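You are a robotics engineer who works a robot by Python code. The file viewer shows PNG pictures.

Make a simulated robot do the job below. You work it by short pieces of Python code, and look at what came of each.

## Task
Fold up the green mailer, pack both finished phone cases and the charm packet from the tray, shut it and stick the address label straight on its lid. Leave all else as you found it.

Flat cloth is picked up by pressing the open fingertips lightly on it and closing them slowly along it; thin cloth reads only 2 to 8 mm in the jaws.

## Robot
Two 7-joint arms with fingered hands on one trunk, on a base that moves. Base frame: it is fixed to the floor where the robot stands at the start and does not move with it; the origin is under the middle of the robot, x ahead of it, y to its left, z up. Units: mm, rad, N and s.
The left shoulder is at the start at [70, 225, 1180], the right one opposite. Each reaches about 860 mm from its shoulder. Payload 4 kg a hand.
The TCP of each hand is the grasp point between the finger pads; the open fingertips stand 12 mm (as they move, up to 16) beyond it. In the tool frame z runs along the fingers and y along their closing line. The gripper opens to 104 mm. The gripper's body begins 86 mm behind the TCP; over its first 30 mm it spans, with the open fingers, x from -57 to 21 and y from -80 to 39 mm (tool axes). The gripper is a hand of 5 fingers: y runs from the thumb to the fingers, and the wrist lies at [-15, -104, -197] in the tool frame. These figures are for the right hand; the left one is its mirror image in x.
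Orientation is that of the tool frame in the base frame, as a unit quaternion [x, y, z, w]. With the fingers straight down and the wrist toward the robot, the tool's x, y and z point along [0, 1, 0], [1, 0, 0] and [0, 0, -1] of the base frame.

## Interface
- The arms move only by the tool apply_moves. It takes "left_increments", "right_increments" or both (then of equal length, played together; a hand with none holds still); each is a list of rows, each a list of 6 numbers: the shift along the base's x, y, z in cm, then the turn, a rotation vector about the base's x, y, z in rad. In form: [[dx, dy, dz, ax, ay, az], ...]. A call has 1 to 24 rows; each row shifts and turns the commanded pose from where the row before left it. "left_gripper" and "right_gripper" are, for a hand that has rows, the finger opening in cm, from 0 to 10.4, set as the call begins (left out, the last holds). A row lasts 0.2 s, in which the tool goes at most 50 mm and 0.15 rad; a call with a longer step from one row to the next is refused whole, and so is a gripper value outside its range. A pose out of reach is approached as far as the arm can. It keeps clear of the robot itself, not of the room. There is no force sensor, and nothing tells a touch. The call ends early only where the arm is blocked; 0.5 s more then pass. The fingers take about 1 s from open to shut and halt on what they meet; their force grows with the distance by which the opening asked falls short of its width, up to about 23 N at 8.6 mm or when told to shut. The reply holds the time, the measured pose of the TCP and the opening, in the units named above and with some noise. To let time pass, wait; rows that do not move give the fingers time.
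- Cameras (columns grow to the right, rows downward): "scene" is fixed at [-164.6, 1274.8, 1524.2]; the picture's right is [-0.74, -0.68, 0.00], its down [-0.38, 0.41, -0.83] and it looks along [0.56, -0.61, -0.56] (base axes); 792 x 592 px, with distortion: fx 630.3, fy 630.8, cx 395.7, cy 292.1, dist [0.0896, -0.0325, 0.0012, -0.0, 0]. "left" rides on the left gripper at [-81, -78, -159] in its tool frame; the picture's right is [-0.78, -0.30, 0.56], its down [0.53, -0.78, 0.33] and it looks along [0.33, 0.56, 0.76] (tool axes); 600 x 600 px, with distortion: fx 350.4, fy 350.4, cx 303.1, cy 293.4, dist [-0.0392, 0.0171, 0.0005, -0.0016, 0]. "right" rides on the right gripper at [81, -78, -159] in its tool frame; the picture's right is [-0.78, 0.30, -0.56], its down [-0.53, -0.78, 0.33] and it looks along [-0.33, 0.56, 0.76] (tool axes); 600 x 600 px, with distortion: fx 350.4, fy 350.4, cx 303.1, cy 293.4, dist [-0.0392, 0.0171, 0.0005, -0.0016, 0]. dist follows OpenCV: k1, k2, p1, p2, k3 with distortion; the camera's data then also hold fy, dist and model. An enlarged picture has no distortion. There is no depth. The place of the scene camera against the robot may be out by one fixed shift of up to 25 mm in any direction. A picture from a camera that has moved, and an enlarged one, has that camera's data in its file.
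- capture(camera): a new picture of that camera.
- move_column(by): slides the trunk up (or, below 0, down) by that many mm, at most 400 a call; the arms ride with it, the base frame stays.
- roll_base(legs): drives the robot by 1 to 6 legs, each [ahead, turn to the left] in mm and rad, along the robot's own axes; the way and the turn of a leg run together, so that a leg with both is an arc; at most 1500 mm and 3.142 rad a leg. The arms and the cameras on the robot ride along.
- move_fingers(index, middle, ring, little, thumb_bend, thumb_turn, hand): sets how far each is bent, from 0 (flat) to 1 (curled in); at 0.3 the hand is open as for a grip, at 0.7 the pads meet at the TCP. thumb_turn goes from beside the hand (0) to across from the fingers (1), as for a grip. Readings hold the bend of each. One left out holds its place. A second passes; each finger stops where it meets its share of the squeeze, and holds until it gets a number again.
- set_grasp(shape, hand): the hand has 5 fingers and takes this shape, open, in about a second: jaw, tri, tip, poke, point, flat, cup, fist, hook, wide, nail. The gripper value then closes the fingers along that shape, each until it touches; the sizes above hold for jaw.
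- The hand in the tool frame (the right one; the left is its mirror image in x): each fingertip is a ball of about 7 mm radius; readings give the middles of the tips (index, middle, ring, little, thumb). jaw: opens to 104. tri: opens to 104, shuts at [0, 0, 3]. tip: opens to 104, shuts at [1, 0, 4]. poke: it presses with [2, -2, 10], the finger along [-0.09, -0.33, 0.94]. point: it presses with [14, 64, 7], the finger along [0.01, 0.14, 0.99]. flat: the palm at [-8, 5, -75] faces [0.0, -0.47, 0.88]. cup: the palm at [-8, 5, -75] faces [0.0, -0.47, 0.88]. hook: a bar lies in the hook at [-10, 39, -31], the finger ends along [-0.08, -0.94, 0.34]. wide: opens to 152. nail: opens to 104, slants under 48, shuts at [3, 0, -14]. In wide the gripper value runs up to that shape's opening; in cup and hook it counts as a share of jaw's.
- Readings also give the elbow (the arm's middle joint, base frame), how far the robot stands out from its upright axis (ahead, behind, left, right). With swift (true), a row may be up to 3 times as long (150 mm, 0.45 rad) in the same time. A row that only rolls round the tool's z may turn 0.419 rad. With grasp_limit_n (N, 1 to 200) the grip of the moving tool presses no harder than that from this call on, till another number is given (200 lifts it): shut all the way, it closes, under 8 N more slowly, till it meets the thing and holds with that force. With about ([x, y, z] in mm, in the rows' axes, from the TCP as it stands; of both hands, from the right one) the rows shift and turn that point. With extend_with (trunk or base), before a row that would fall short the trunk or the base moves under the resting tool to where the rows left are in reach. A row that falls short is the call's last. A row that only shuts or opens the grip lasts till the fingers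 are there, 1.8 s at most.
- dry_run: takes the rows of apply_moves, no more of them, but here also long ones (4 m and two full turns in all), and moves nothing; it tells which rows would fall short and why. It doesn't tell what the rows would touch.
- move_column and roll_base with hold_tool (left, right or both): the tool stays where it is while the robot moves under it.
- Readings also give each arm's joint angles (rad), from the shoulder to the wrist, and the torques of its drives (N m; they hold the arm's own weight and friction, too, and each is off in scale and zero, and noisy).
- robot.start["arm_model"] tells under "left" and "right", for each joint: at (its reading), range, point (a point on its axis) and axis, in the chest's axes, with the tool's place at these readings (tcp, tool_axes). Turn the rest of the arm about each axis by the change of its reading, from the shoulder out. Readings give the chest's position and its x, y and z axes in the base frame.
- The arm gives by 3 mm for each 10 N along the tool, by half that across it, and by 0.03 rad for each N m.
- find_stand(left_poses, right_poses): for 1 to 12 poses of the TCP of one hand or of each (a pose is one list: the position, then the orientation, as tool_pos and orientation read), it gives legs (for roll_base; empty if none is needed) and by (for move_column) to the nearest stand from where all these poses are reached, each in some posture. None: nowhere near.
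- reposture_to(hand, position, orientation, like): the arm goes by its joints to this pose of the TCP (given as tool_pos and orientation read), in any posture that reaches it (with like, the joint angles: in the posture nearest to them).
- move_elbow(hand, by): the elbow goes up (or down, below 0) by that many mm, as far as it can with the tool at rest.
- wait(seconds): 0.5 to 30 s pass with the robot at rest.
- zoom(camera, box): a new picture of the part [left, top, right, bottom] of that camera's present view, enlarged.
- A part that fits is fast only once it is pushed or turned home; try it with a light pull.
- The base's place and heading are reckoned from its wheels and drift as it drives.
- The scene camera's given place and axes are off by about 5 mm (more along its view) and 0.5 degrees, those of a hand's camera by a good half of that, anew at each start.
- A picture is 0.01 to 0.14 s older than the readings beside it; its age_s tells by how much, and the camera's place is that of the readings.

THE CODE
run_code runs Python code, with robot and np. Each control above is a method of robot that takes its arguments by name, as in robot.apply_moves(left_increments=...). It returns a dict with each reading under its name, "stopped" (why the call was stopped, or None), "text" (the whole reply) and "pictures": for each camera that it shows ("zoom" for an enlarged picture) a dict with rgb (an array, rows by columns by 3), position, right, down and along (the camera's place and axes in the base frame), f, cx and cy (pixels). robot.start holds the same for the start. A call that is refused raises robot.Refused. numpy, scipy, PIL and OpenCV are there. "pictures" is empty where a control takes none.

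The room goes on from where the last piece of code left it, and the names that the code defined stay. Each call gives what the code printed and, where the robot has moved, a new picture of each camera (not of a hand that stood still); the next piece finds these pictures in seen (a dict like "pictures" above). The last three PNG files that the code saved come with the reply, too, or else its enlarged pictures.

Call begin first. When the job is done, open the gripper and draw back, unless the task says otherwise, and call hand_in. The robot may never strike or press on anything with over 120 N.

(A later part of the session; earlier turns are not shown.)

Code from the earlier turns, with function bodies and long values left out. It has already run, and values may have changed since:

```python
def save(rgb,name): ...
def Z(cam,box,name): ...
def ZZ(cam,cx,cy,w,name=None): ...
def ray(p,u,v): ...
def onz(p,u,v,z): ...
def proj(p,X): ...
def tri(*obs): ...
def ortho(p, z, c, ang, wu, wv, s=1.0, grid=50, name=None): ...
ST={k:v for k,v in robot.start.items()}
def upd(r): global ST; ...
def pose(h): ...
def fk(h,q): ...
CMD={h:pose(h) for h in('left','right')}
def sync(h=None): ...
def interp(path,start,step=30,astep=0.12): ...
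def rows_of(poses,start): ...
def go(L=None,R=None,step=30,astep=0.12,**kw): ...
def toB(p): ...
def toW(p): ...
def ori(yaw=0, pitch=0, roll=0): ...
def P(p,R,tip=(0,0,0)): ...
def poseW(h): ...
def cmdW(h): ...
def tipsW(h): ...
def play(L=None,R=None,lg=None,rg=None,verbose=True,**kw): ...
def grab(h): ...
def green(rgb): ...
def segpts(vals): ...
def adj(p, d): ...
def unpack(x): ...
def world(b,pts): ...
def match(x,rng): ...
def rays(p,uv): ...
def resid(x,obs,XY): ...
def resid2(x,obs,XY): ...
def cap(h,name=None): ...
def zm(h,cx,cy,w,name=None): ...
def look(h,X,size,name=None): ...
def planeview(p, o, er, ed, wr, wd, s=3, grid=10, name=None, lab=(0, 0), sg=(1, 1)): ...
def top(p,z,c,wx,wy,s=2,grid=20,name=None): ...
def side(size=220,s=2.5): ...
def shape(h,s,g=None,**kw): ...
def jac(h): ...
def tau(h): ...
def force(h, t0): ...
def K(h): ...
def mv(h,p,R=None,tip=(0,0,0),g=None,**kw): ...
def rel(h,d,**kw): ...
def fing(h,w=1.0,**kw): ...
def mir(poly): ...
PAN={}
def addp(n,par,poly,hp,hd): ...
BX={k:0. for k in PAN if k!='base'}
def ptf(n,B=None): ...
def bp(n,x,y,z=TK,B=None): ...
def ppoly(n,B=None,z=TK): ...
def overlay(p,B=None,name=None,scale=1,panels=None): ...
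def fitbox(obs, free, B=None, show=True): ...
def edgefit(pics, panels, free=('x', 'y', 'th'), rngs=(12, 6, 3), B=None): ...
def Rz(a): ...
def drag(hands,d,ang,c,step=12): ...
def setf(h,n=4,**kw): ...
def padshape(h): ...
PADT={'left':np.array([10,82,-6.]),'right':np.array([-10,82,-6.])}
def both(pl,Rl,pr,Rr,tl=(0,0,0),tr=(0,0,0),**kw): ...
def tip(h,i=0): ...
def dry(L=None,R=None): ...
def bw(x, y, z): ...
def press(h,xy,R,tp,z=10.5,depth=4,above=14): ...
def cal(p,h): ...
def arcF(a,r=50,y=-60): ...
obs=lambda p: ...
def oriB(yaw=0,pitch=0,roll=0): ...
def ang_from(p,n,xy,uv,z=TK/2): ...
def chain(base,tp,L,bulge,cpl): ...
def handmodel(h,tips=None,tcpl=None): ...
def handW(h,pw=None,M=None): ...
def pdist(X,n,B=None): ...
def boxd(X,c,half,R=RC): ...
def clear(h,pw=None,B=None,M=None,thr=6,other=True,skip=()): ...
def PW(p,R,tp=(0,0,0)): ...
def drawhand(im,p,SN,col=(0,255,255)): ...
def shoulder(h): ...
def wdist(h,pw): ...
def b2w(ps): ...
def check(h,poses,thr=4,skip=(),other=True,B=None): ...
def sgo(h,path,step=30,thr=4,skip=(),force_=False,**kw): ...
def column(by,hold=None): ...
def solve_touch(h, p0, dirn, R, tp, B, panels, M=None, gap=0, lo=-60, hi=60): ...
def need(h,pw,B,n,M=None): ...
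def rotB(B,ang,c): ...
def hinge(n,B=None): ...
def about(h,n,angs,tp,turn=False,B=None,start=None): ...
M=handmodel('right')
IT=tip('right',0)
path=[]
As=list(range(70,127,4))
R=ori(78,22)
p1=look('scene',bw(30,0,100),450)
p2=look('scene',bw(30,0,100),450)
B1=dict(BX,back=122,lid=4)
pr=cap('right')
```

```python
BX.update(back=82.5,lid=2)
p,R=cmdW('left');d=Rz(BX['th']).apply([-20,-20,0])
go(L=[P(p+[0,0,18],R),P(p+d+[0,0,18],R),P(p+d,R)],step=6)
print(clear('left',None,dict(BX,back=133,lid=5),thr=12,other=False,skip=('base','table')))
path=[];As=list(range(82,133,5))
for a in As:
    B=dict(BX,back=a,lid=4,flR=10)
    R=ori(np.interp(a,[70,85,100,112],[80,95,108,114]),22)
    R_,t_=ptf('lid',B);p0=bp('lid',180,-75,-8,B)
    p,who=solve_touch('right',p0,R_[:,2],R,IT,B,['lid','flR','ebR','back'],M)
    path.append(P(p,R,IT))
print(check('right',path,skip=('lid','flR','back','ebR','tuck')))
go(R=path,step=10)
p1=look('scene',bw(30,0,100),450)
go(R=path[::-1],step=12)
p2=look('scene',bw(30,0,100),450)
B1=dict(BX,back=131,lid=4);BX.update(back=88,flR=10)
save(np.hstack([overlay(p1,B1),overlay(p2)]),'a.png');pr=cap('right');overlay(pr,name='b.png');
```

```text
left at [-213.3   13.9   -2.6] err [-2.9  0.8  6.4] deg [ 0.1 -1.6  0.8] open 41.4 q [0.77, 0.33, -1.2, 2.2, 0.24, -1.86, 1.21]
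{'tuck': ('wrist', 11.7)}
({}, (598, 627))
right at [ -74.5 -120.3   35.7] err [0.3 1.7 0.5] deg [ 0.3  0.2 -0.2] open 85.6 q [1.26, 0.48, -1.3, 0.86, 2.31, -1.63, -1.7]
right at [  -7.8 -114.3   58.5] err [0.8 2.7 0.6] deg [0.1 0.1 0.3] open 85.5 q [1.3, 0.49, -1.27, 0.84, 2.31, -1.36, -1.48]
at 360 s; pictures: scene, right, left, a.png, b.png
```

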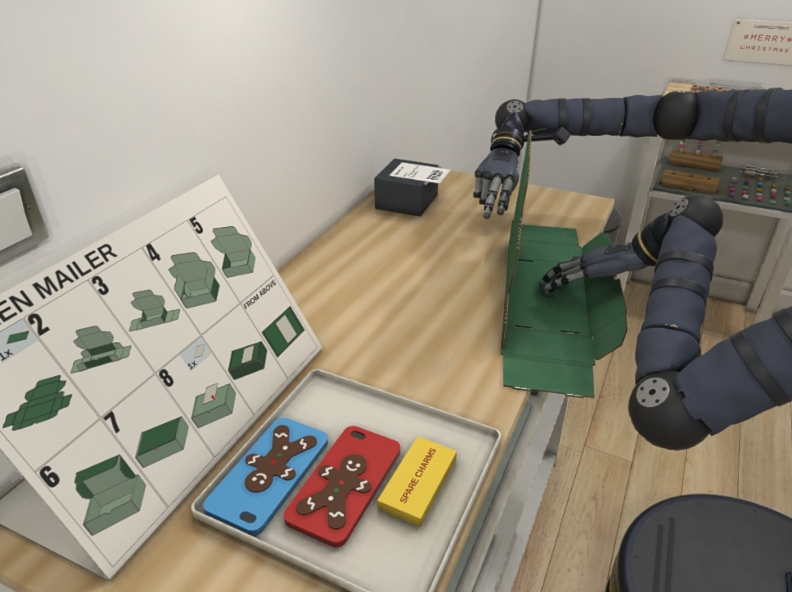

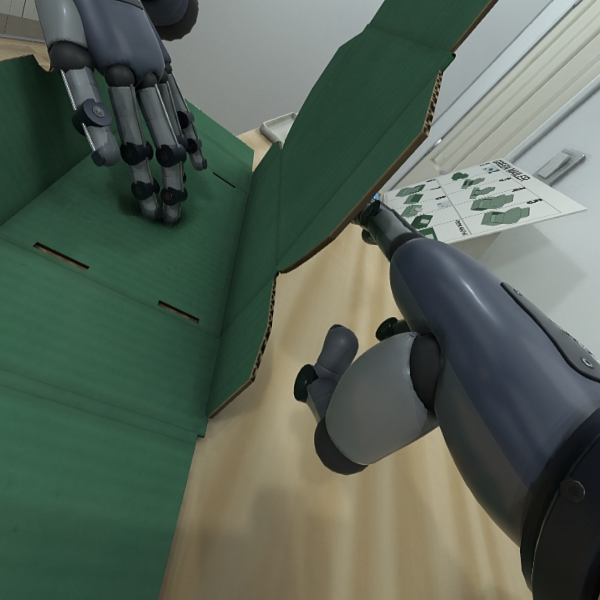

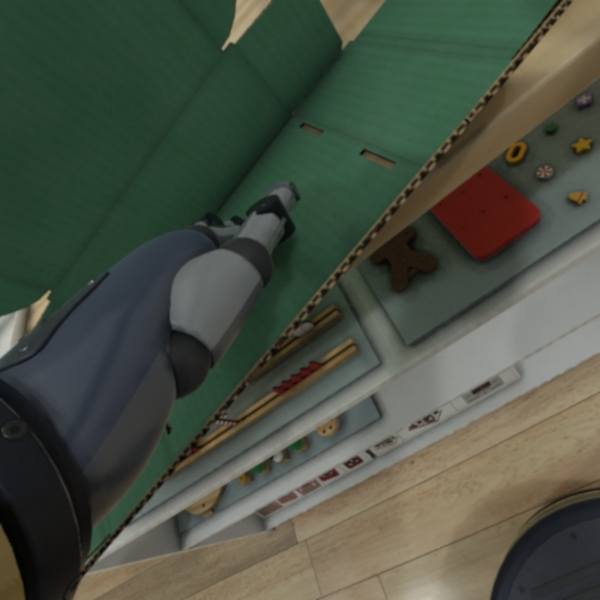

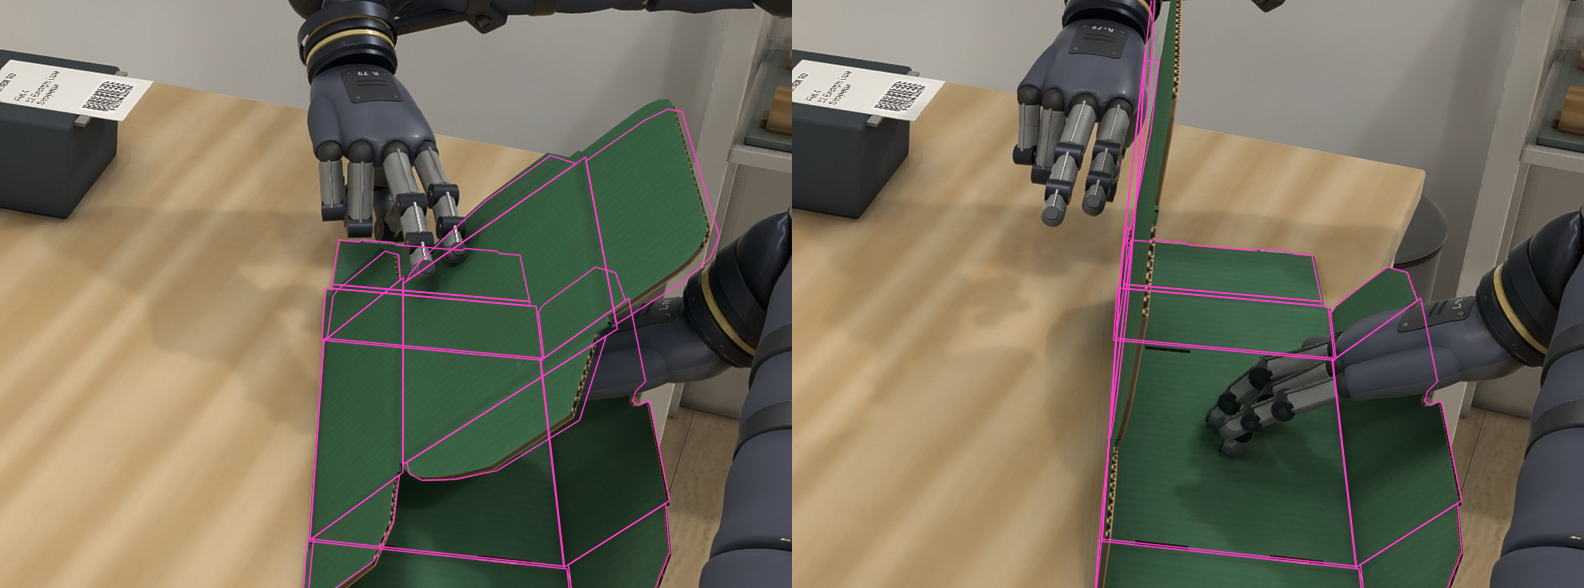

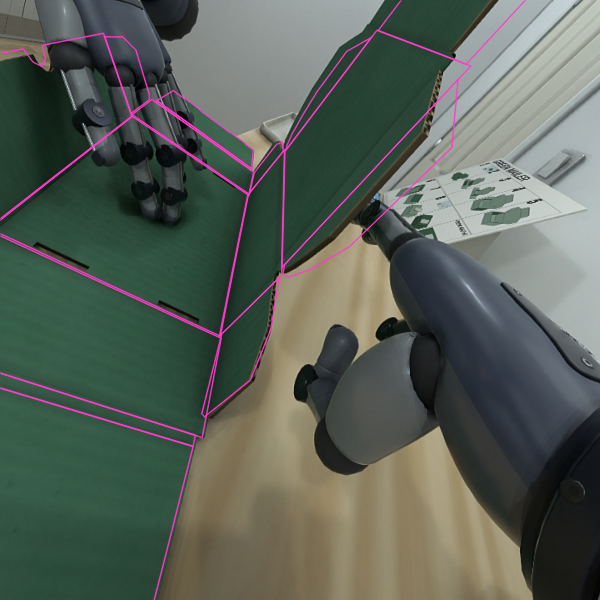

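```python
BX.update(back=91,lid=2,flR=15)
pr=cap('right');pl=cap('left')
edgefit([p2,pr,pl],['lid','tuck','back','ebR','ebL','flL','sR','iR','iL','sL'],free=('x','y','th','back','lid'),rngs=(6,3))
sgo('right',[P([0,-110,120],ori(88,22),IT),P([-10,-190,90],ori(80,15),IT)],skip=('flR',))
setf('right',middle=0.95,index=0)
def earpath(h,n,As,yaws,pitch=5,r=48,z=32,others=None):
    M=handmodel(h);T=tip(h,0);m=1 if n[-1]=='L' else -1;sx=1 if n[1]=='b' else -1;out=[]
    for a,yw in zip(As,yaws):
        B=dict(BX);B[n]=a;R=oriB(yw,pitch);R_,t_=ptf(n,B)
        p0=bp(n,sx*(68.5+z),m*(109.5+r),-8,B)
        p,who=solve_touch(h,p0,R_[:,2],R,T,B,[n],M,lo=-25,hi=25)
        pw=PW(p,R,T);print(a,p,who,round(wdist(h,pw)),clear(h,pw,B,M,thr=6,skip=(n,)))
        out.append(P(p,R,T))
    return out
As=[-15,0,15,30,45,60,75,90,105,118,128]
ep=earpath('right','ebR',As,np.interp(As,[0,60,128],[80,70,55]))
dry(R=ep)
```

```text
{'x': -127.6, 'y': 23.8, 'th': 9.6, 'back': 89.9, 'lid': 2.0} n 58 rms 0.85
right at [ -13.2 -275.4   47.6] err [1.1 0.4 1.5] deg [ 0.1 -0.2  0.1] open 85.5 q [1.31, 0.74, -1.31, 0.84, 2.29, -1.37, -1.5]
right [0.0, 0.91, 0.95, 0.96, 1.0, 1.0] [[12.8, 95.6, -24.9], [-10.1, -15.4, -41.4], [-25.1, -7.5, -54.6], [-37.2, -7.9, -61.4], [5.4, -2.7, -40.8]]
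-15 [  -8.4 -110.2   34. ] ('ebR', 'idx2') 614 {}
0 [ -23.4 -118.3   34. ] ('ebR', 'idx2') 602 {}
15 [ -37.6 -121.4   34. ] ('ebR', 'idx3') 580 {}
30 [ -50.3 -120.8   34. ] ('ebR', 'idx3') 559 {}
45 [ -62.5 -117.    34. ] ('ebR', 'idx3') 538 {}
60 [ -73.2 -110.1   34.1] ('ebR', 'idx3') 517 {}
75 [ -81.8 -100.7   34.1] ('ebR', 'idx3') 494 {}
90 [-87.7 -89.4  34.1] ('ebR', 'idx3') 474 {}
105 [-90.4 -77.   34.1] ('ebR', 'idx3') 457 {}
118 [-90.1 -65.9  34.1] ('ebR', 'idx3') 444 {}
128 [-88.2 -57.6  34.1] ('ebR', 'idx3') 437 {}
['every row is in reach']
at 367 s; pictures: scene, right, left
```

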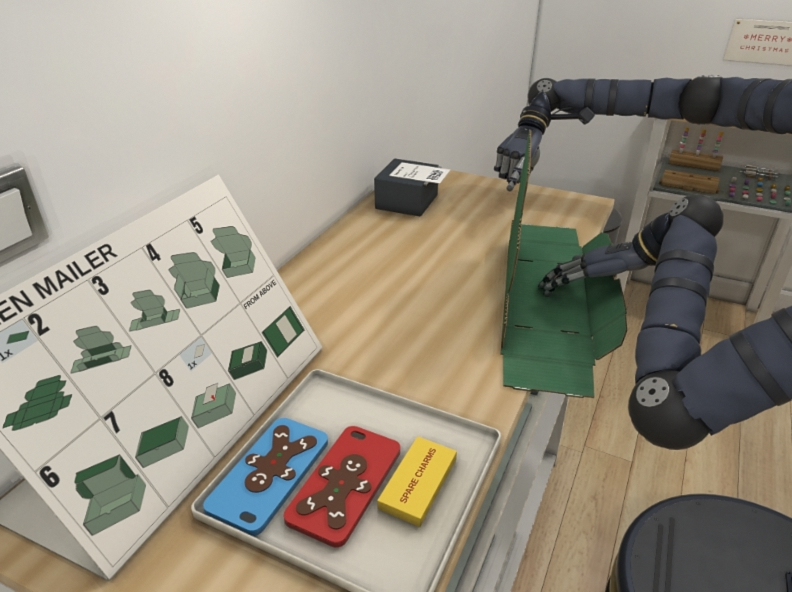

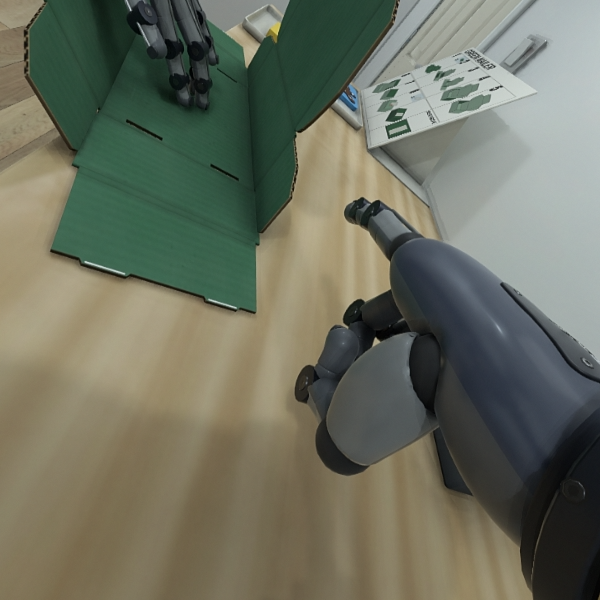

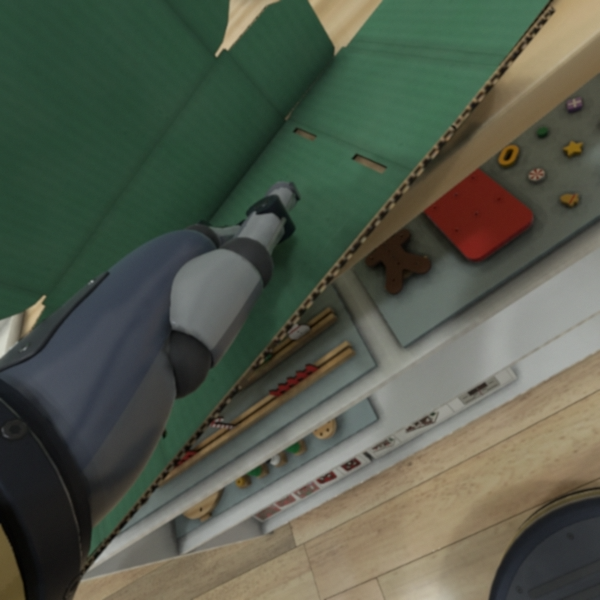

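```python
print(clear('left',None,dict(BX,ebR=130),thr=12,other=False,skip=('base','table')))
sgo('right',[P([0,-150,40],oriB(80,5),tip('right')),ep[0]],step=20)
go(R=ep[1:],step=8)
p1=cap('left')
go(R=ep[::-1][1:7],step=10)
p2=cap('left')
B1=dict(BX,ebR=128);BX.update(ebR=86)
save(np.hstack([overlay(p1,B1),overlay(p2)]),'a.png');pr=cap('right');overlay(pr,name='b.png');
```

```text
{}
right at [   4.3 -200.8    2.5] err [0.5 2.6 1.7] deg [ 0.  -0.1  0.3] open 85.6 q [1.33, 0.5, -1.38, 0.71, 2.12, -1.39, -1.53]
right at [-117.8 -146.5    0.9] err [-1.2  0.7 -0. ] deg [ 0.2 -0.4  0.3] open 88.1 q [1.3, 0.96, -1.54, 1.77, 1.73, -0.74, -0.54]
right at [ -62.2 -209.2    0.7] err [ 0.4  1.7 -0.2] deg [0.3 0.2 0.1] open 85.7 q [1.29, 0.82, -1.43, 1.28, 2.1, -1.13, -1.23]
at 381 s; pictures: scene, right, left, a.png, b.png
```

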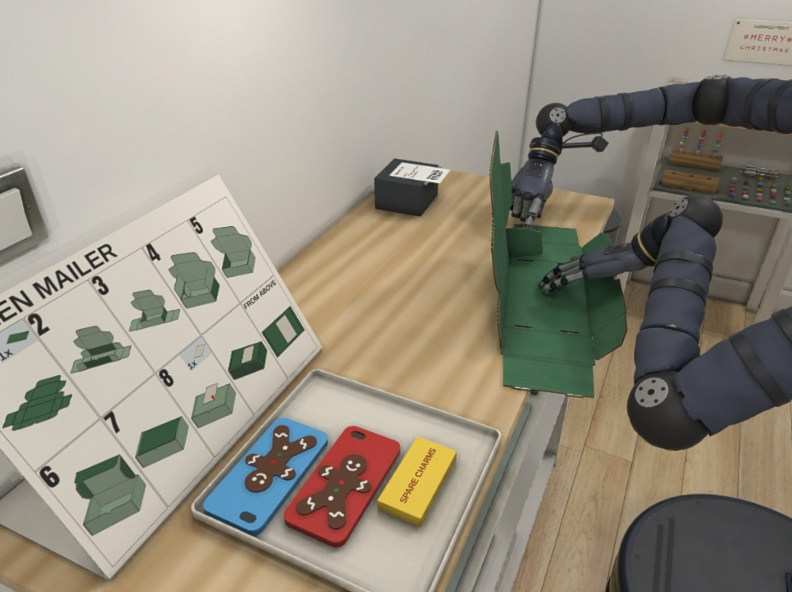

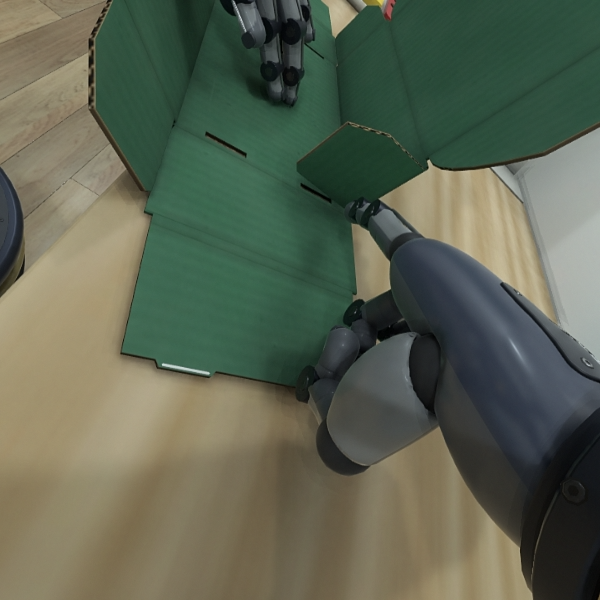

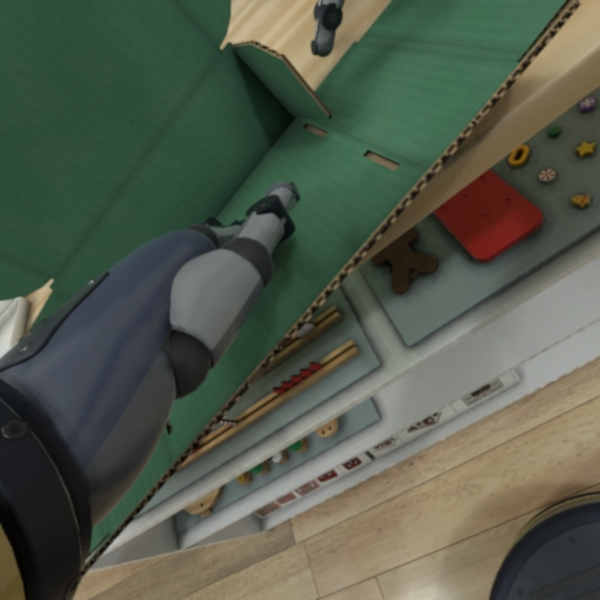

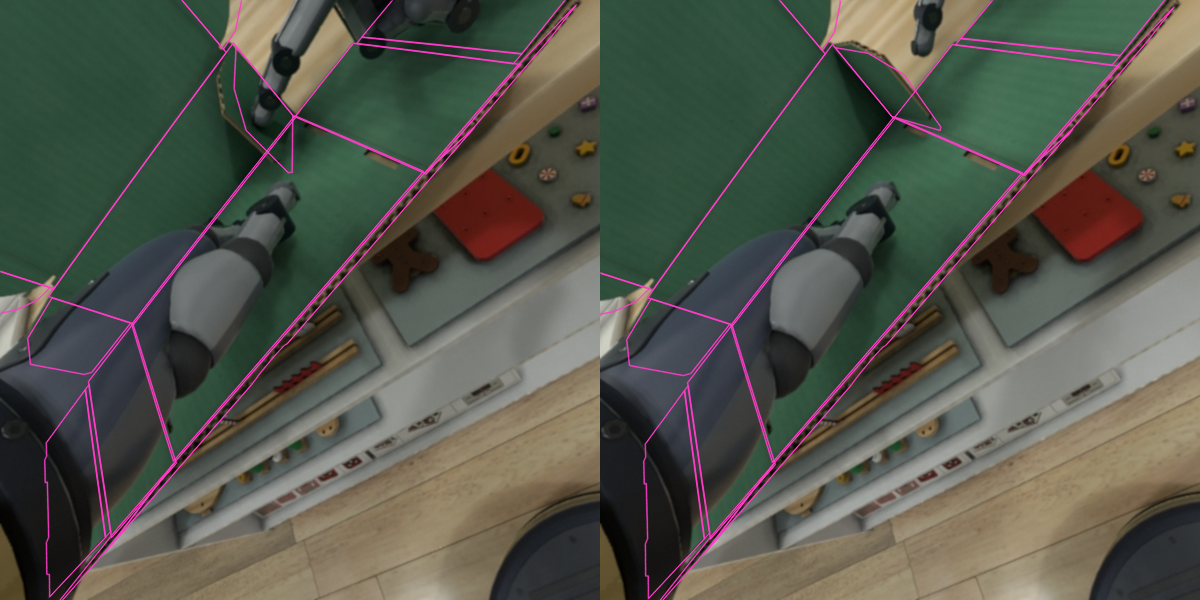

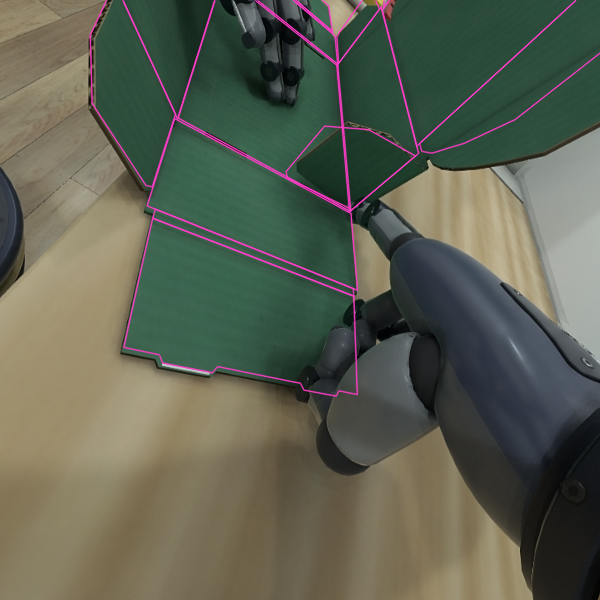

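```python
BX.update(back=81,ebR=82,y=21.5)
zl=look('left',bw(40,-110,30),150);zr=look('right',bw(40,-110,30),150)
edgefit([cap('scene'),pr,p2],['lid','tuck','back','ebL','flL','sR','iR','iL','sL'],free=('x','y','th','back','lid'),rngs=(6,3))
save(np.hstack([overlay(zl,panels=['ebR','base']),overlay(zr,panels=['ebR','base'])]),'a.png')
```

```text
{'x': -127.3, 'y': 21.3, 'th': 9.4, 'back': 81.5, 'lid': 13.2} n 57 rms 0.4
at 381 s; pictures: a.png
```

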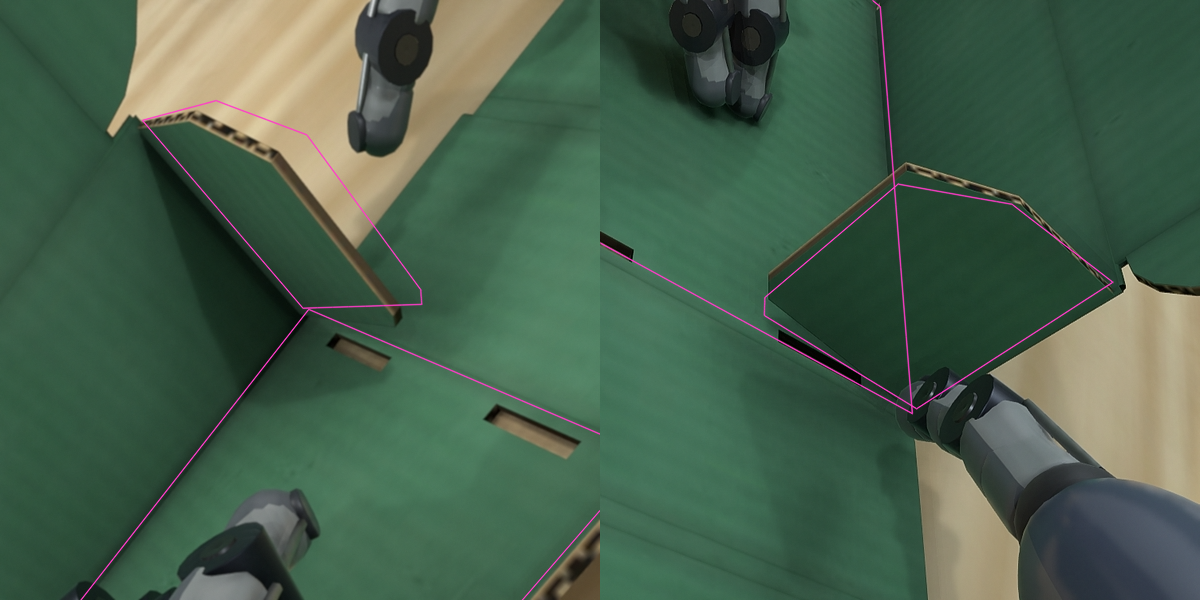

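```python
BX['lid']=2
def wb(X): return Rz(-BX['th']).apply(np.array(X,float)-[BX['x'],BX['y'],0])
for a,b_ in[((274,155),(306,166)),((196,115),(420,198)),((398,316),(168,276)),((143,122),(519,290))]:
    X,e=tri((zl,*a),(zr,*b_));print(wb(X),e)
for uv in[(334,333),(390,358),(383,372),(326,346),(496,404),(580,441),(570,458),(484,419)]: print('slot',wb(onz(zl,*uv,3.5)))
for xy in[(118,-174),(131,-150),(76,-174),(134,-109.5)]: print(wb(bp('ebR',*xy,1.5,dict(BX,ebR=92))))
```

```text
[  15.  -111.4   61.6] [0.5, 0.5]
[  41.3 -110.7   70. ] [0.1, 0.1]
[   7.1 -110.6   18.8] [0.2, 0.2]
[  81.  -110.    65.9] [0.5, 0.5]
slot [  49.3 -107.1    3.5]
slot [  20.4 -107.1    3.5]
slot [  18.9 -103.     3.5]
slot [  48.3 -102.8    3.5]
slot [ -23.7 -107.4    3.5]
slot [ -51.9 -107.4    3.5]
slot [ -52.9 -103.3    3.5]
slot [ -23.9 -103.1    3.5]
[  12.  -107.2   60.4]
[  37.7 -108.1   69.8]
[   5.8 -107.2   18.9]
[  78.1 -109.5   66.8]
at 381 s; pictures: none, as the robot has not moved
```

```python
def sethinge(n,ax,old,new):
    for k,p in PAN.items():
        q=p['poly'];s=np.sign(old)
        if k in n:
            q[np.abs(q[:,ax]-old)<0.01,ax]=new
            if abs(p['hp'][ax]-old)<0.01: p['hp'][ax]=new
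for m in(1,-1):
    sethinge(['base','sL','sR'],1,110.5*m,112.3*m);sethinge(['sL','sR','pL','pR'],1,181*m,182*m);sethinge(['iL','iR','pL','pR'],1,187*m,188*m)
    sethinge(['base','front','back'],0,68.5*m,70*m)
BX.update(back=81,ebR=89,x=-127.5)
IT=tip('right')
sgo('right',[P(bw(20,-200,60),oriB(65,5),IT),P(bw(-30,-215,70),oriB(55,5),IT)])
rel('left',[0,0,25],step=10)
sgo('left',[P(bw(0,0,70),oriB(-25,0),PADT['left'])])
column(110,'both')
shape('left','tip',104);print(ST['left_fingertips'])
sgo('left',[P(bw(-10,45,90),oriB(-55,0)),P(bw(12,22,70),oriB(-90,0)),P(bw(12,22,30),oriB(-90,0))])
press('left',bw(12,22,0),oriB(-90,0),(0,0,0),z=14.5,depth=9);print(tipsW('left')[[0,4]])
print(clear('left',None,dict(BX,front=133),thr=15,other=False,skip=('base','table')))
def wallpath(h,n,As,ors,loc,touch=None,B0=None,M=None,T=None,verbose=True,gap=0):
    M=M or handmodel(h);T=tip(h,0) if T is None else T;out=[]
    for i,a in enumerate(As):
        B=dict(B0 or BX);B[n]=a;R=ors[i] if isinstance(ors,list) else ors;R_,t_=ptf(n,B)
        p0=bp(n,*loc,-8,B)
        p,who=solve_touch(h,p0,R_[:,2],R,T,B,touch or [n],M,lo=-25,hi=25,gap=gap)
        pw=PW(p,R,T)
        if verbose: print(a,wb(p),who,round(wdist(h,pw)),clear(h,pw,B,M,thr=6,skip=(n,)))
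        out.append(P(p,R,T))
    return out
fp=wallpath('right','front',[35,48,60,72,84,96,108,120,131],oriB(25,12),(-122,-25))
```

```text
right at [-153.4 -284.1   36.7] err [-0.6  0.6 -0.5] deg [ 0.1 -0.2 -0.1] open 85.7 q [1.28, 1.28, -1.42, 1.77, 2.02, -0.93, -0.91]
left at [-214.    13.     9.3] err [-3.6 -0.  -6.7] deg [0.5 1.8 0.1] open 41.4 q [0.8, 0.31, -1.15, 2.2, 0.34, -1.91, 1.19]
left at [-213.6   35.3   58.4] err [-4.4  1.5 -5.6] deg [0.4 1.6 0.2] open 41.4 q [0.92, 0.38, -1.08, 2.29, 0.55, -1.92, 1.15]
chest [-626.9   34.3  400.2] [-212.7   34.    58.6] [-151.5 -283.8   36.7]
[[-0.4, 58.0, 2.9], [8.4, -2.8, -47.4], [25.9, -6.6, -55.1], [36.0, -8.2, -62.0], [-0.7, -59.0, 1.6]]
left at [-117.6   46.    29. ] err [ 1.6  1.  -1. ] deg [ 0.1 -0.  -0.3] open 91.8 q [0.95, 0.58, -1.24, 1.62, 1.35, -0.96, -0.49]
press left [-109.2  -13.     7.6] [ 1.9 -2.3  6.6]
[[-109.2  -13.     7.6]
 [-128.   104.1    9. ]]
{}
35 [-119.9  -25.    21.4] ('front', 'idx2') 296 {}
48 [-111.6  -25.    34.5] ('front', 'idx2') 290 {}
60 [-103.6  -25.    42.6] ('front', 'idx3') 288 {}
72 [-94.4 -25.   48.7] ('front', 'idx3') 288 {}
84 [-84.2 -25.   52.8] ('front', 'idx3') 292 {}
96 [-73.3 -25.   54.6] ('front', 'idx3') 298 {}
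108 [-62.3 -25.   54.2] ('front', 'idx3') 306 {}
120 [-51.6 -25.   51.4] ('front', 'idx3') 315 {}
131 [-42.5 -25.   47. ] ('front', 'idx3') 325 {}
at 397 s; pictures: scene, right, left
```

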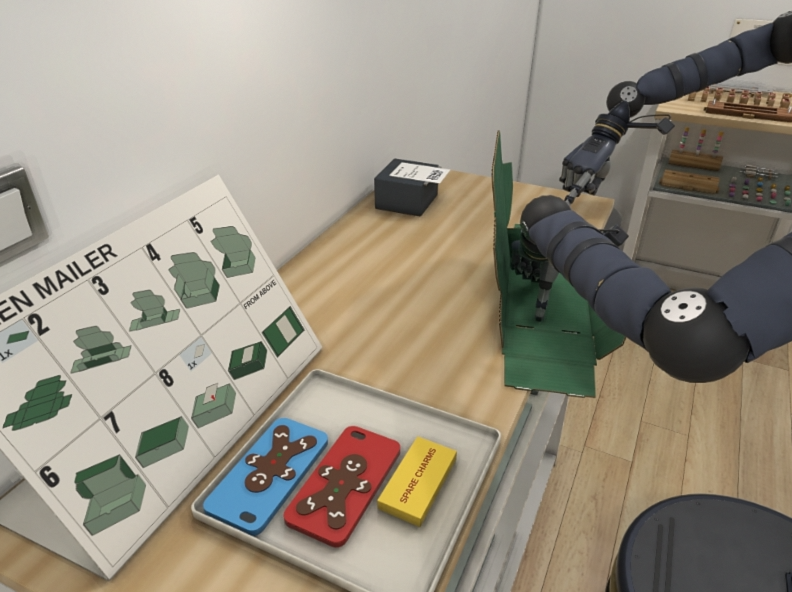

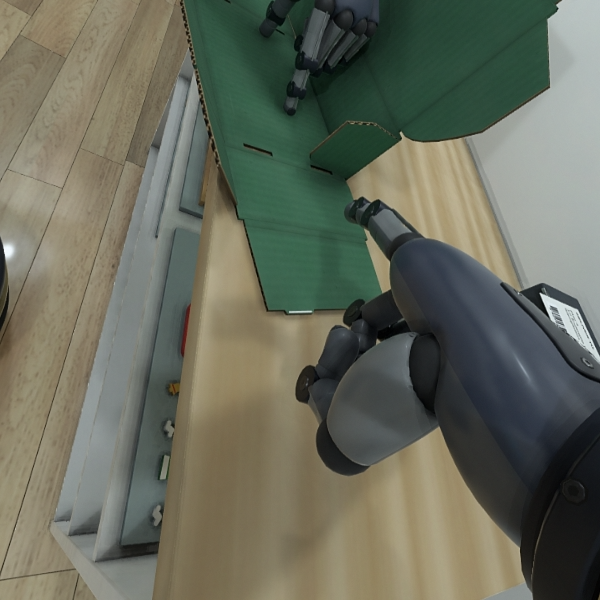

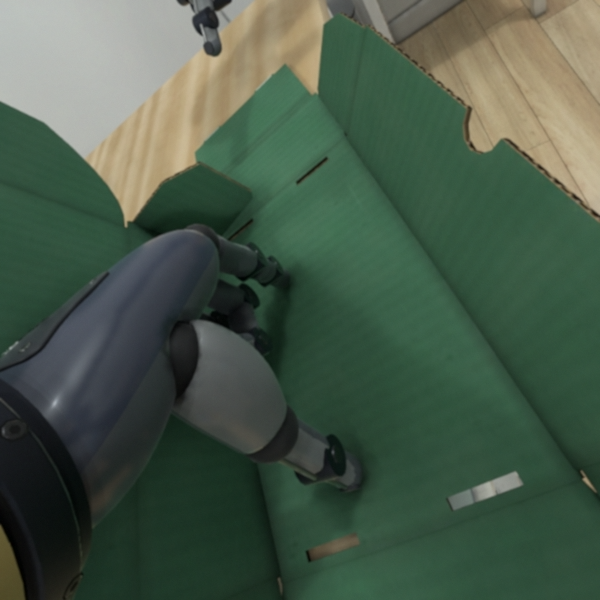

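```python
pl=cap('left');edgefit([cap('scene'),pl,cap('right')],['lid','tuck','back','ebL','flL','sR','iR','iL','sL'],free=('x','y','th','back'),rngs=(6,3))
fp=wallpath('right','front',[35,48,60,72,84,96,108,120,131],oriB(25,12),(-122,-25),verbose=False)
sgo('right',[P(bw(-60,-150,95),oriB(45,10),IT),P(bw(-140,-40,85),oriB(25,12),IT),P(bw(-140,-25,35),oriB(25,12),IT),fp[0]],step=25)
go(R=fp[1:],step=7)
p1=cap('left')
go(R=fp[::-1][1:6],step=10)
p2=cap('left')
B1=dict(BX,front=131);BX.update(front=88)
save(np.hstack([overlay(p1,B1),overlay(p2)]),'a.png')
```

```text
{'x': -129.3, 'y': 20.8, 'th': 9.3, 'back': 78.7} n 54 rms 0.4
NOT MOVED right {} of 35 wrist dist 232 447
Traceback (most recent call last):
  File "code67", line 4, in <module>
    sgo('right',[P(bw(-60,-150,95),oriB(45,10),IT),P(bw(-140,-40,85),oriB(25,12),IT),P(bw(-140,-25,35),oriB(25,12),IT),fp[0]],step=25)
    ~~~^^^^^^^^^^^^^^^^^^^^^^^^^^^^^^^^^^^^^^^^^^^^^^^^^^^^^^^^^^^^^^^^^^^^^^^^^^^^^^^^^^^^^^^^^^^^^^^^^^^^^^^^^^^^^^^^^^^^^^^^^^^^^^^
  File "code41", line 6, in sgo
    print('NOT MOVED',h,w,'of',len(fine),'wrist dist',d0,d1);raise RuntimeError('check')
                                                             ^^^^^^^^^^^^^^^^^^^^^^^^^^^
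RuntimeError: check
at 397 s; pictures: none, as the robot has not moved
```

```python
sgo('right',[P(bw(-60,-150,90),oriB(45,20),IT),P(bw(-140,-40,75),oriB(30,22),IT),P(bw(-140,-25,35),oriB(25,18),IT),fp[0]],step=25)
go(R=fp[1:],step=7)
p1=cap('left')
go(R=fp[::-1][1:6],step=10)
p2=cap('left')
B1=dict(BX,front=131);BX.update(front=88)
save(np.hstack([overlay(p1,B1),overlay(p2)]),'a.png')
```

```text
right at [-314.   -82.9  -20.3] err [-3.3 -0.6  2.2] deg [-0.5 -0.2  0. ] open 85.7 q [1.07, 0.9, -2.18, 2.32, 2.76, 0.96, -1.56]
right at [-237.5  -71.6    5.2] err [-3.  -1.9  2.1] deg [-0.1 -0.6  0.6] open 90.5 q [1.59, 0.58, -2.55, 2.22, 2.86, 0.91, -1.11]
right at [-288.   -79.5    7.7] err [-2.4 -1.4  2.9] deg [-0.1 -0.4  0.2] open 87.6 q [1.42, 0.75, -2.45, 2.34, 2.82, 1.0, -1.33]
at 410 s; pictures: scene, right, left, a.png
```

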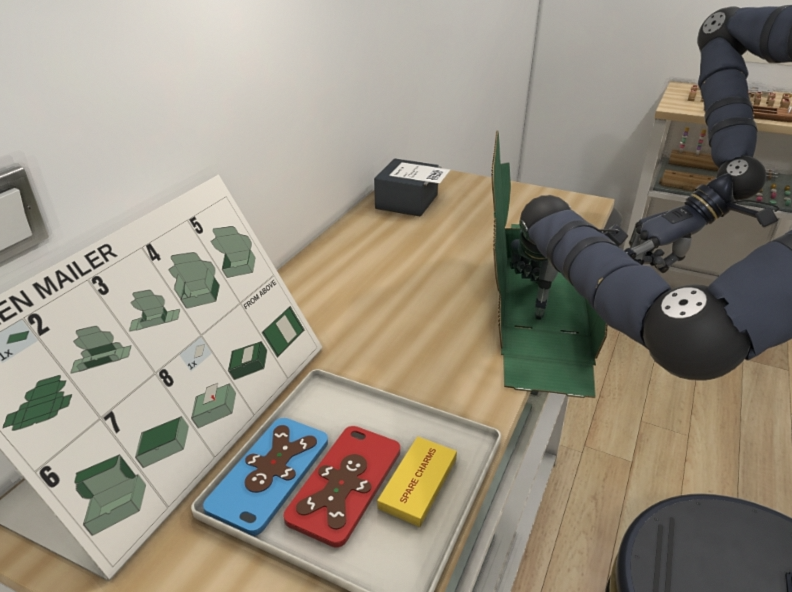

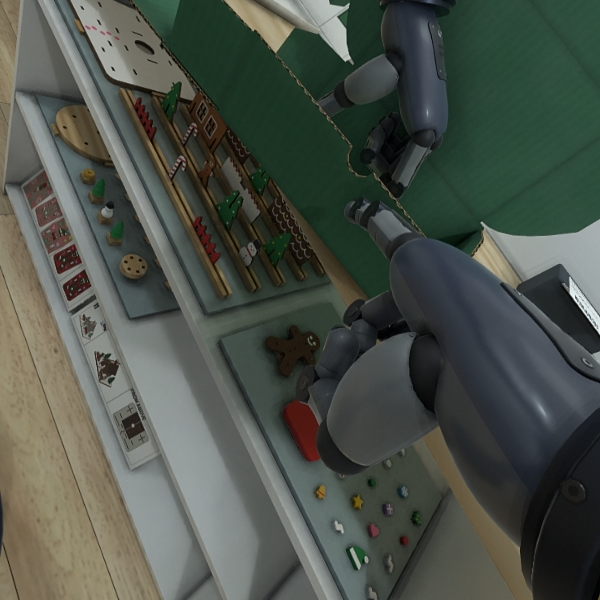

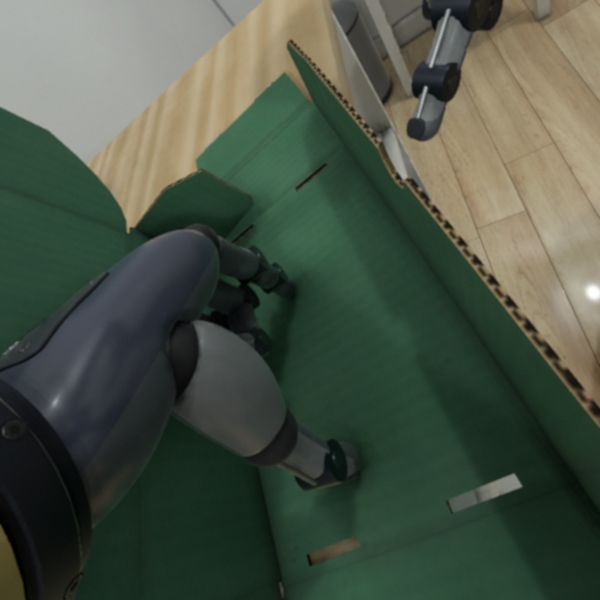

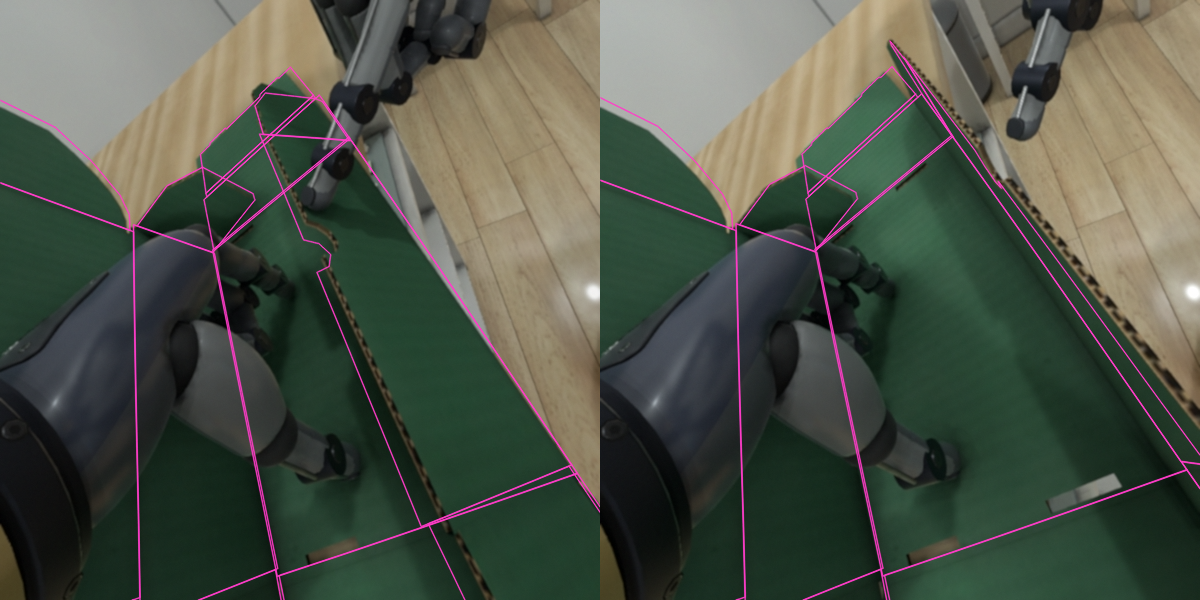

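```python
ang_from(p1,'front',(-136.5,10.5),(328,262));BX['front']=ang_from(p2,'front',(-136.5,10.5),(409,181))
fp2=wallpath('right','front',[84,96,108,120,131,141],oriB(25,12),(-122,-25),verbose=False)
go(R=fp2,step=7)
p1=cap('left')
go(R=fp2[::-1][1:]+[fp[3]],step=10)
p2=cap('left')
B1=dict(BX,front=133);BX.update(front=89)
save(np.hstack([overlay(p1,B1,panels=['front']),overlay(p2,panels=['front'])]),'a.png')
As=[-15,0,15,30,45,60,75,90,105,118,128]
ep=earpath('right','efR',As,np.interp(As,[0,60,128],[35,60,85]),pitch=8)
dry(R=[P(bw(-100,-100,45),oriB(30,10),IT)]+ep)
```

```text
{'front': 124.8} res [2.8]
{'front': 84.8} res [2.3]
right at [-228.9  -69.7   -1.9] err [-1.8  0.3  3.5] deg [ 0.4 -1.1  0.4] open 87.5 q [1.56, 0.57, -2.54, 2.17, 2.83, 0.9, -1.1]
right at [-286.2  -77.3    6.7] err [-0.5  0.9  1.9] deg [-0.3 -0.2  0. ] open 87.4 q [1.36, 0.79, -2.38, 2.34, 2.83, 0.98, -1.39]
-15 [-194.7 -145.5   32.1] ('efR', 'idx3') 356 {}
0 [-182.1 -147.4   32.3] ('efR', 'idx3') 365 {}
15 [-169.5 -146.    32.6] ('efR', 'idx3') 393 {}
30 [-157.6 -141.3   32.8] ('efR', 'idx3') 419 {}
45 [-147.4 -133.8   33. ] ('efR', 'idx3') 445 {}
60 [-139.4 -123.8   33.1] ('efR', 'idx3') 469 {}
75 [-134.3 -112.2   33.3] ('efR', 'idx3') 489 {}
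90 [-132.4  -99.6   33.3] ('efR', 'idx3') 505 {'iR': ('th2', 4.3)}
105 [-133.8  -86.9   33.3] ('efR', 'idx3') 520 {'iR': ('th2', 4.3)}
118 [-137.7  -76.5   33.3] ('efR', 'idx3') 530 {'iR': ('th2', 4.3)}
128 [-142.2  -69.3   33.3] ('efR', 'idx3') 537 {'iR': ('th2', 4.2)}
['every row is in reach']
at 420 s; pictures: scene, a.png
```

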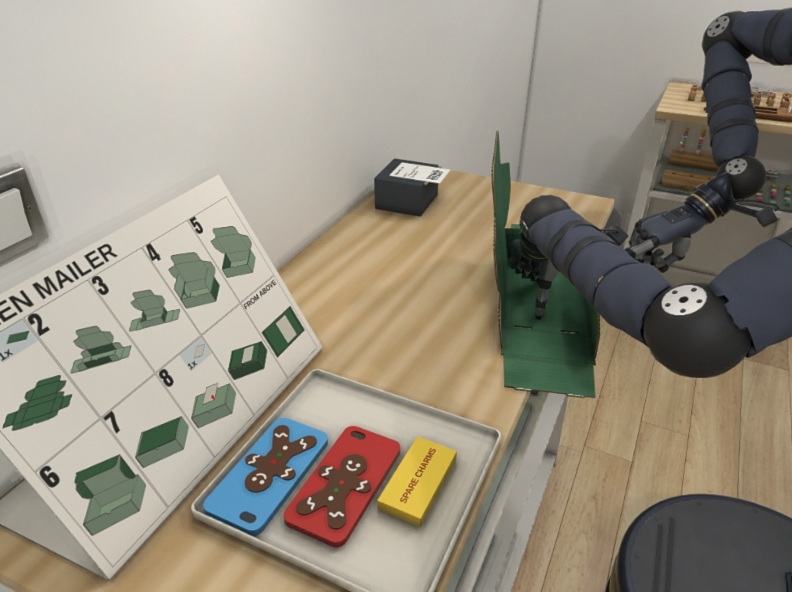

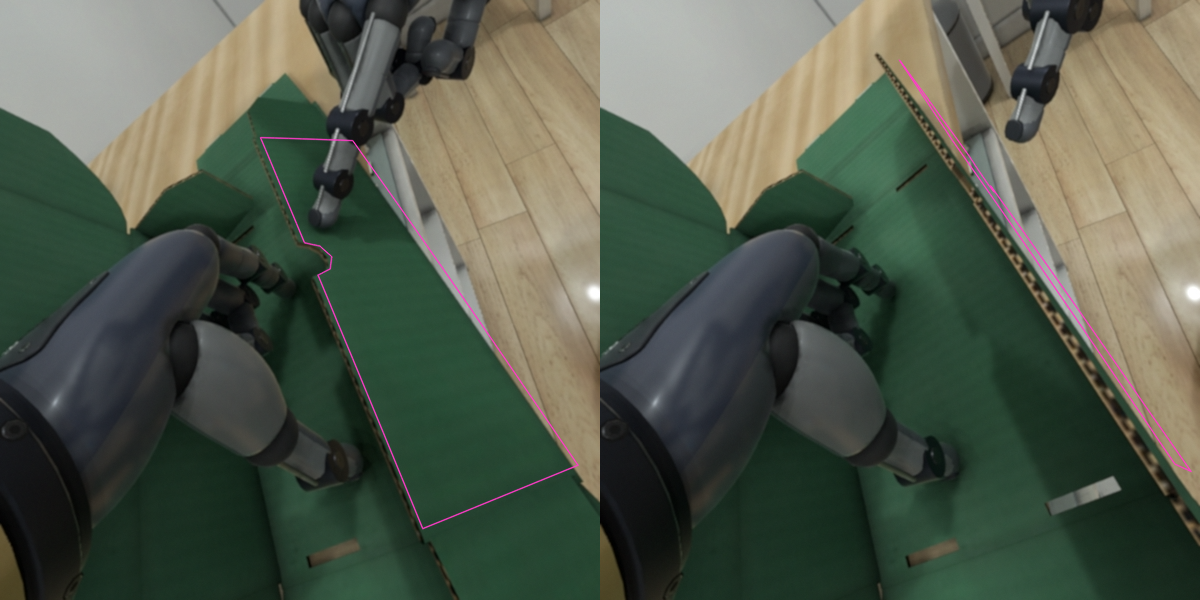

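```python
BX['front']=92
import io,contextlib
def quiet(f,*a,**k):
    with contextlib.redirect_stdout(io.StringIO()): return f(*a,**k)
ep=quiet(earpath,'right','efR',As,np.interp(As,[0,60,128],[35,60,85]),pitch=4,z=32)
print(clear('left',None,dict(BX,efR=132),thr=12,other=False,skip=('base','table')))
sgo('right',[P(bw(-100,-100,42),oriB(30,10),IT),ep[0]],step=20)
go(R=ep[1:],step=8)
p1=cap('left')
go(R=ep[::-1][1:6],step=10)
p2=cap('left')
B1=dict(BX,efR=128);BX.update(efR=88,front=84)
save(np.hstack([overlay(p1,B1),overlay(p2)]),'a.png');pr=cap('right');overlay(pr,name='b.png');
```

```text
{}
right hand would fall short: row 8, 9 (row 8: joint 3, 5 at its end (1 is at the shoulder); short by 9.0 mm and 0.035 rad; another posture of the arm reaches the last pose; with extend_with the robot looks for a place from which the rows are in reach)
Traceback (most recent call last):
  File "code70", line 8, in <module>
    sgo('right',[P(bw(-100,-100,42),oriB(30,10),IT),ep[0]],step=20)
    ~~~^^^^^^^^^^^^^^^^^^^^^^^^^^^^^^^^^^^^^^^^^^^^^^^^^^^^^^^^^^^^
  File "code41", line 10, in sgo
    if 'every row is in reach' not in t: print(t.split('\n')[0]);raise RuntimeError('reach')
                                                                 ^^^^^^^^^^^^^^^^^^^^^^^^^^^
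RuntimeError: reach
at 422 s; pictures: scene
```

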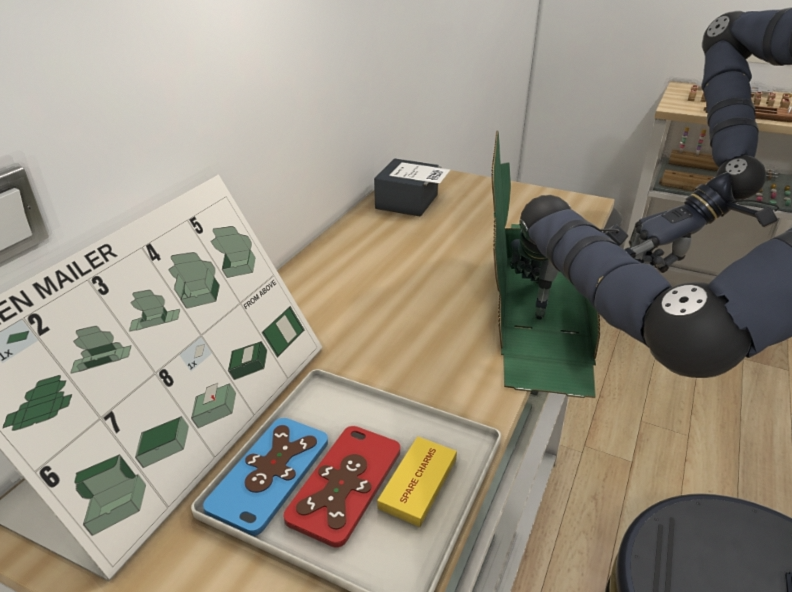

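```python
def reach(h,path,step=20):
    poses=interp(path,CMD[h],step)
    sub=poses if len(poses)<=24 else [poses[int(i)] for i in np.linspace(0,len(poses)-1,24)]
    t=robot.dry_run(**{h+'_increments':rows_of(sub,CMD[h])})['text']
    return 'every row is in reach' in t,t.split('\n')[0][:170]
for y0,pt in[(55,10),(60,14),(65,8)]:
    ep=quiet(earpath,'right','efR',As,np.interp(As,[0,60,128],[y0,70,85]),pitch=pt,z=32+pt*0.6)
    pre=[P(bw(-100,-80,42),oriB(45,22),IT),P(bw(-100,-140,42),oriB(y0,18),IT),ep[0]]
    ok,t=reach('right',pre+ep);print(y0,pt,ok,t,check('right',interp(pre,CMD['right'],10)),check('right',ep,skip=('efR',)))
    if ok: break
if ok:
    go(R=pre,step=20)
    go(R=ep[1:],step=8)
    p1=cap('left')
    go(R=ep[::-1][1:6],step=10)
    p2=cap('left')
    B1=dict(BX,efR=128);BX.update(efR=88,front=84)
    save(np.hstack([overlay(p1,B1),overlay(p2)]),'a.png');pr=cap('right');overlay(pr,name='b.png');
```

```text
55 10 True every row is in reach ({}, (299, 423)) ({'iR': (7, 'th2', 3.7)}, (420, 541))
right at [-223.6 -234.2   -3.4] err [-1.6 -0.7  1.3] deg [ 0.  -0.2  0.3] open 85.8 q [1.71, 1.08, -2.58, 1.85, 0.09, 0.27, 0.99]
right at [-121.2 -161.    -3.4] err [ 0.2 -1.   3.5] deg [ 0.6 -0.1 -0.2] open 88.2 q [1.47, 0.67, -2.19, 1.28, -0.31, 0.83, 1.25]
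right at [-144.1 -216.6   -5.6] err [-1.2 -0.2  1.1] deg [-0.1 -0.2  0.3] open 88.1 q [1.51, 0.89, -2.24, 1.46, -0.31, 0.64, 1.32]
at 438 s; pictures: scene, right, a.png, b.png
```

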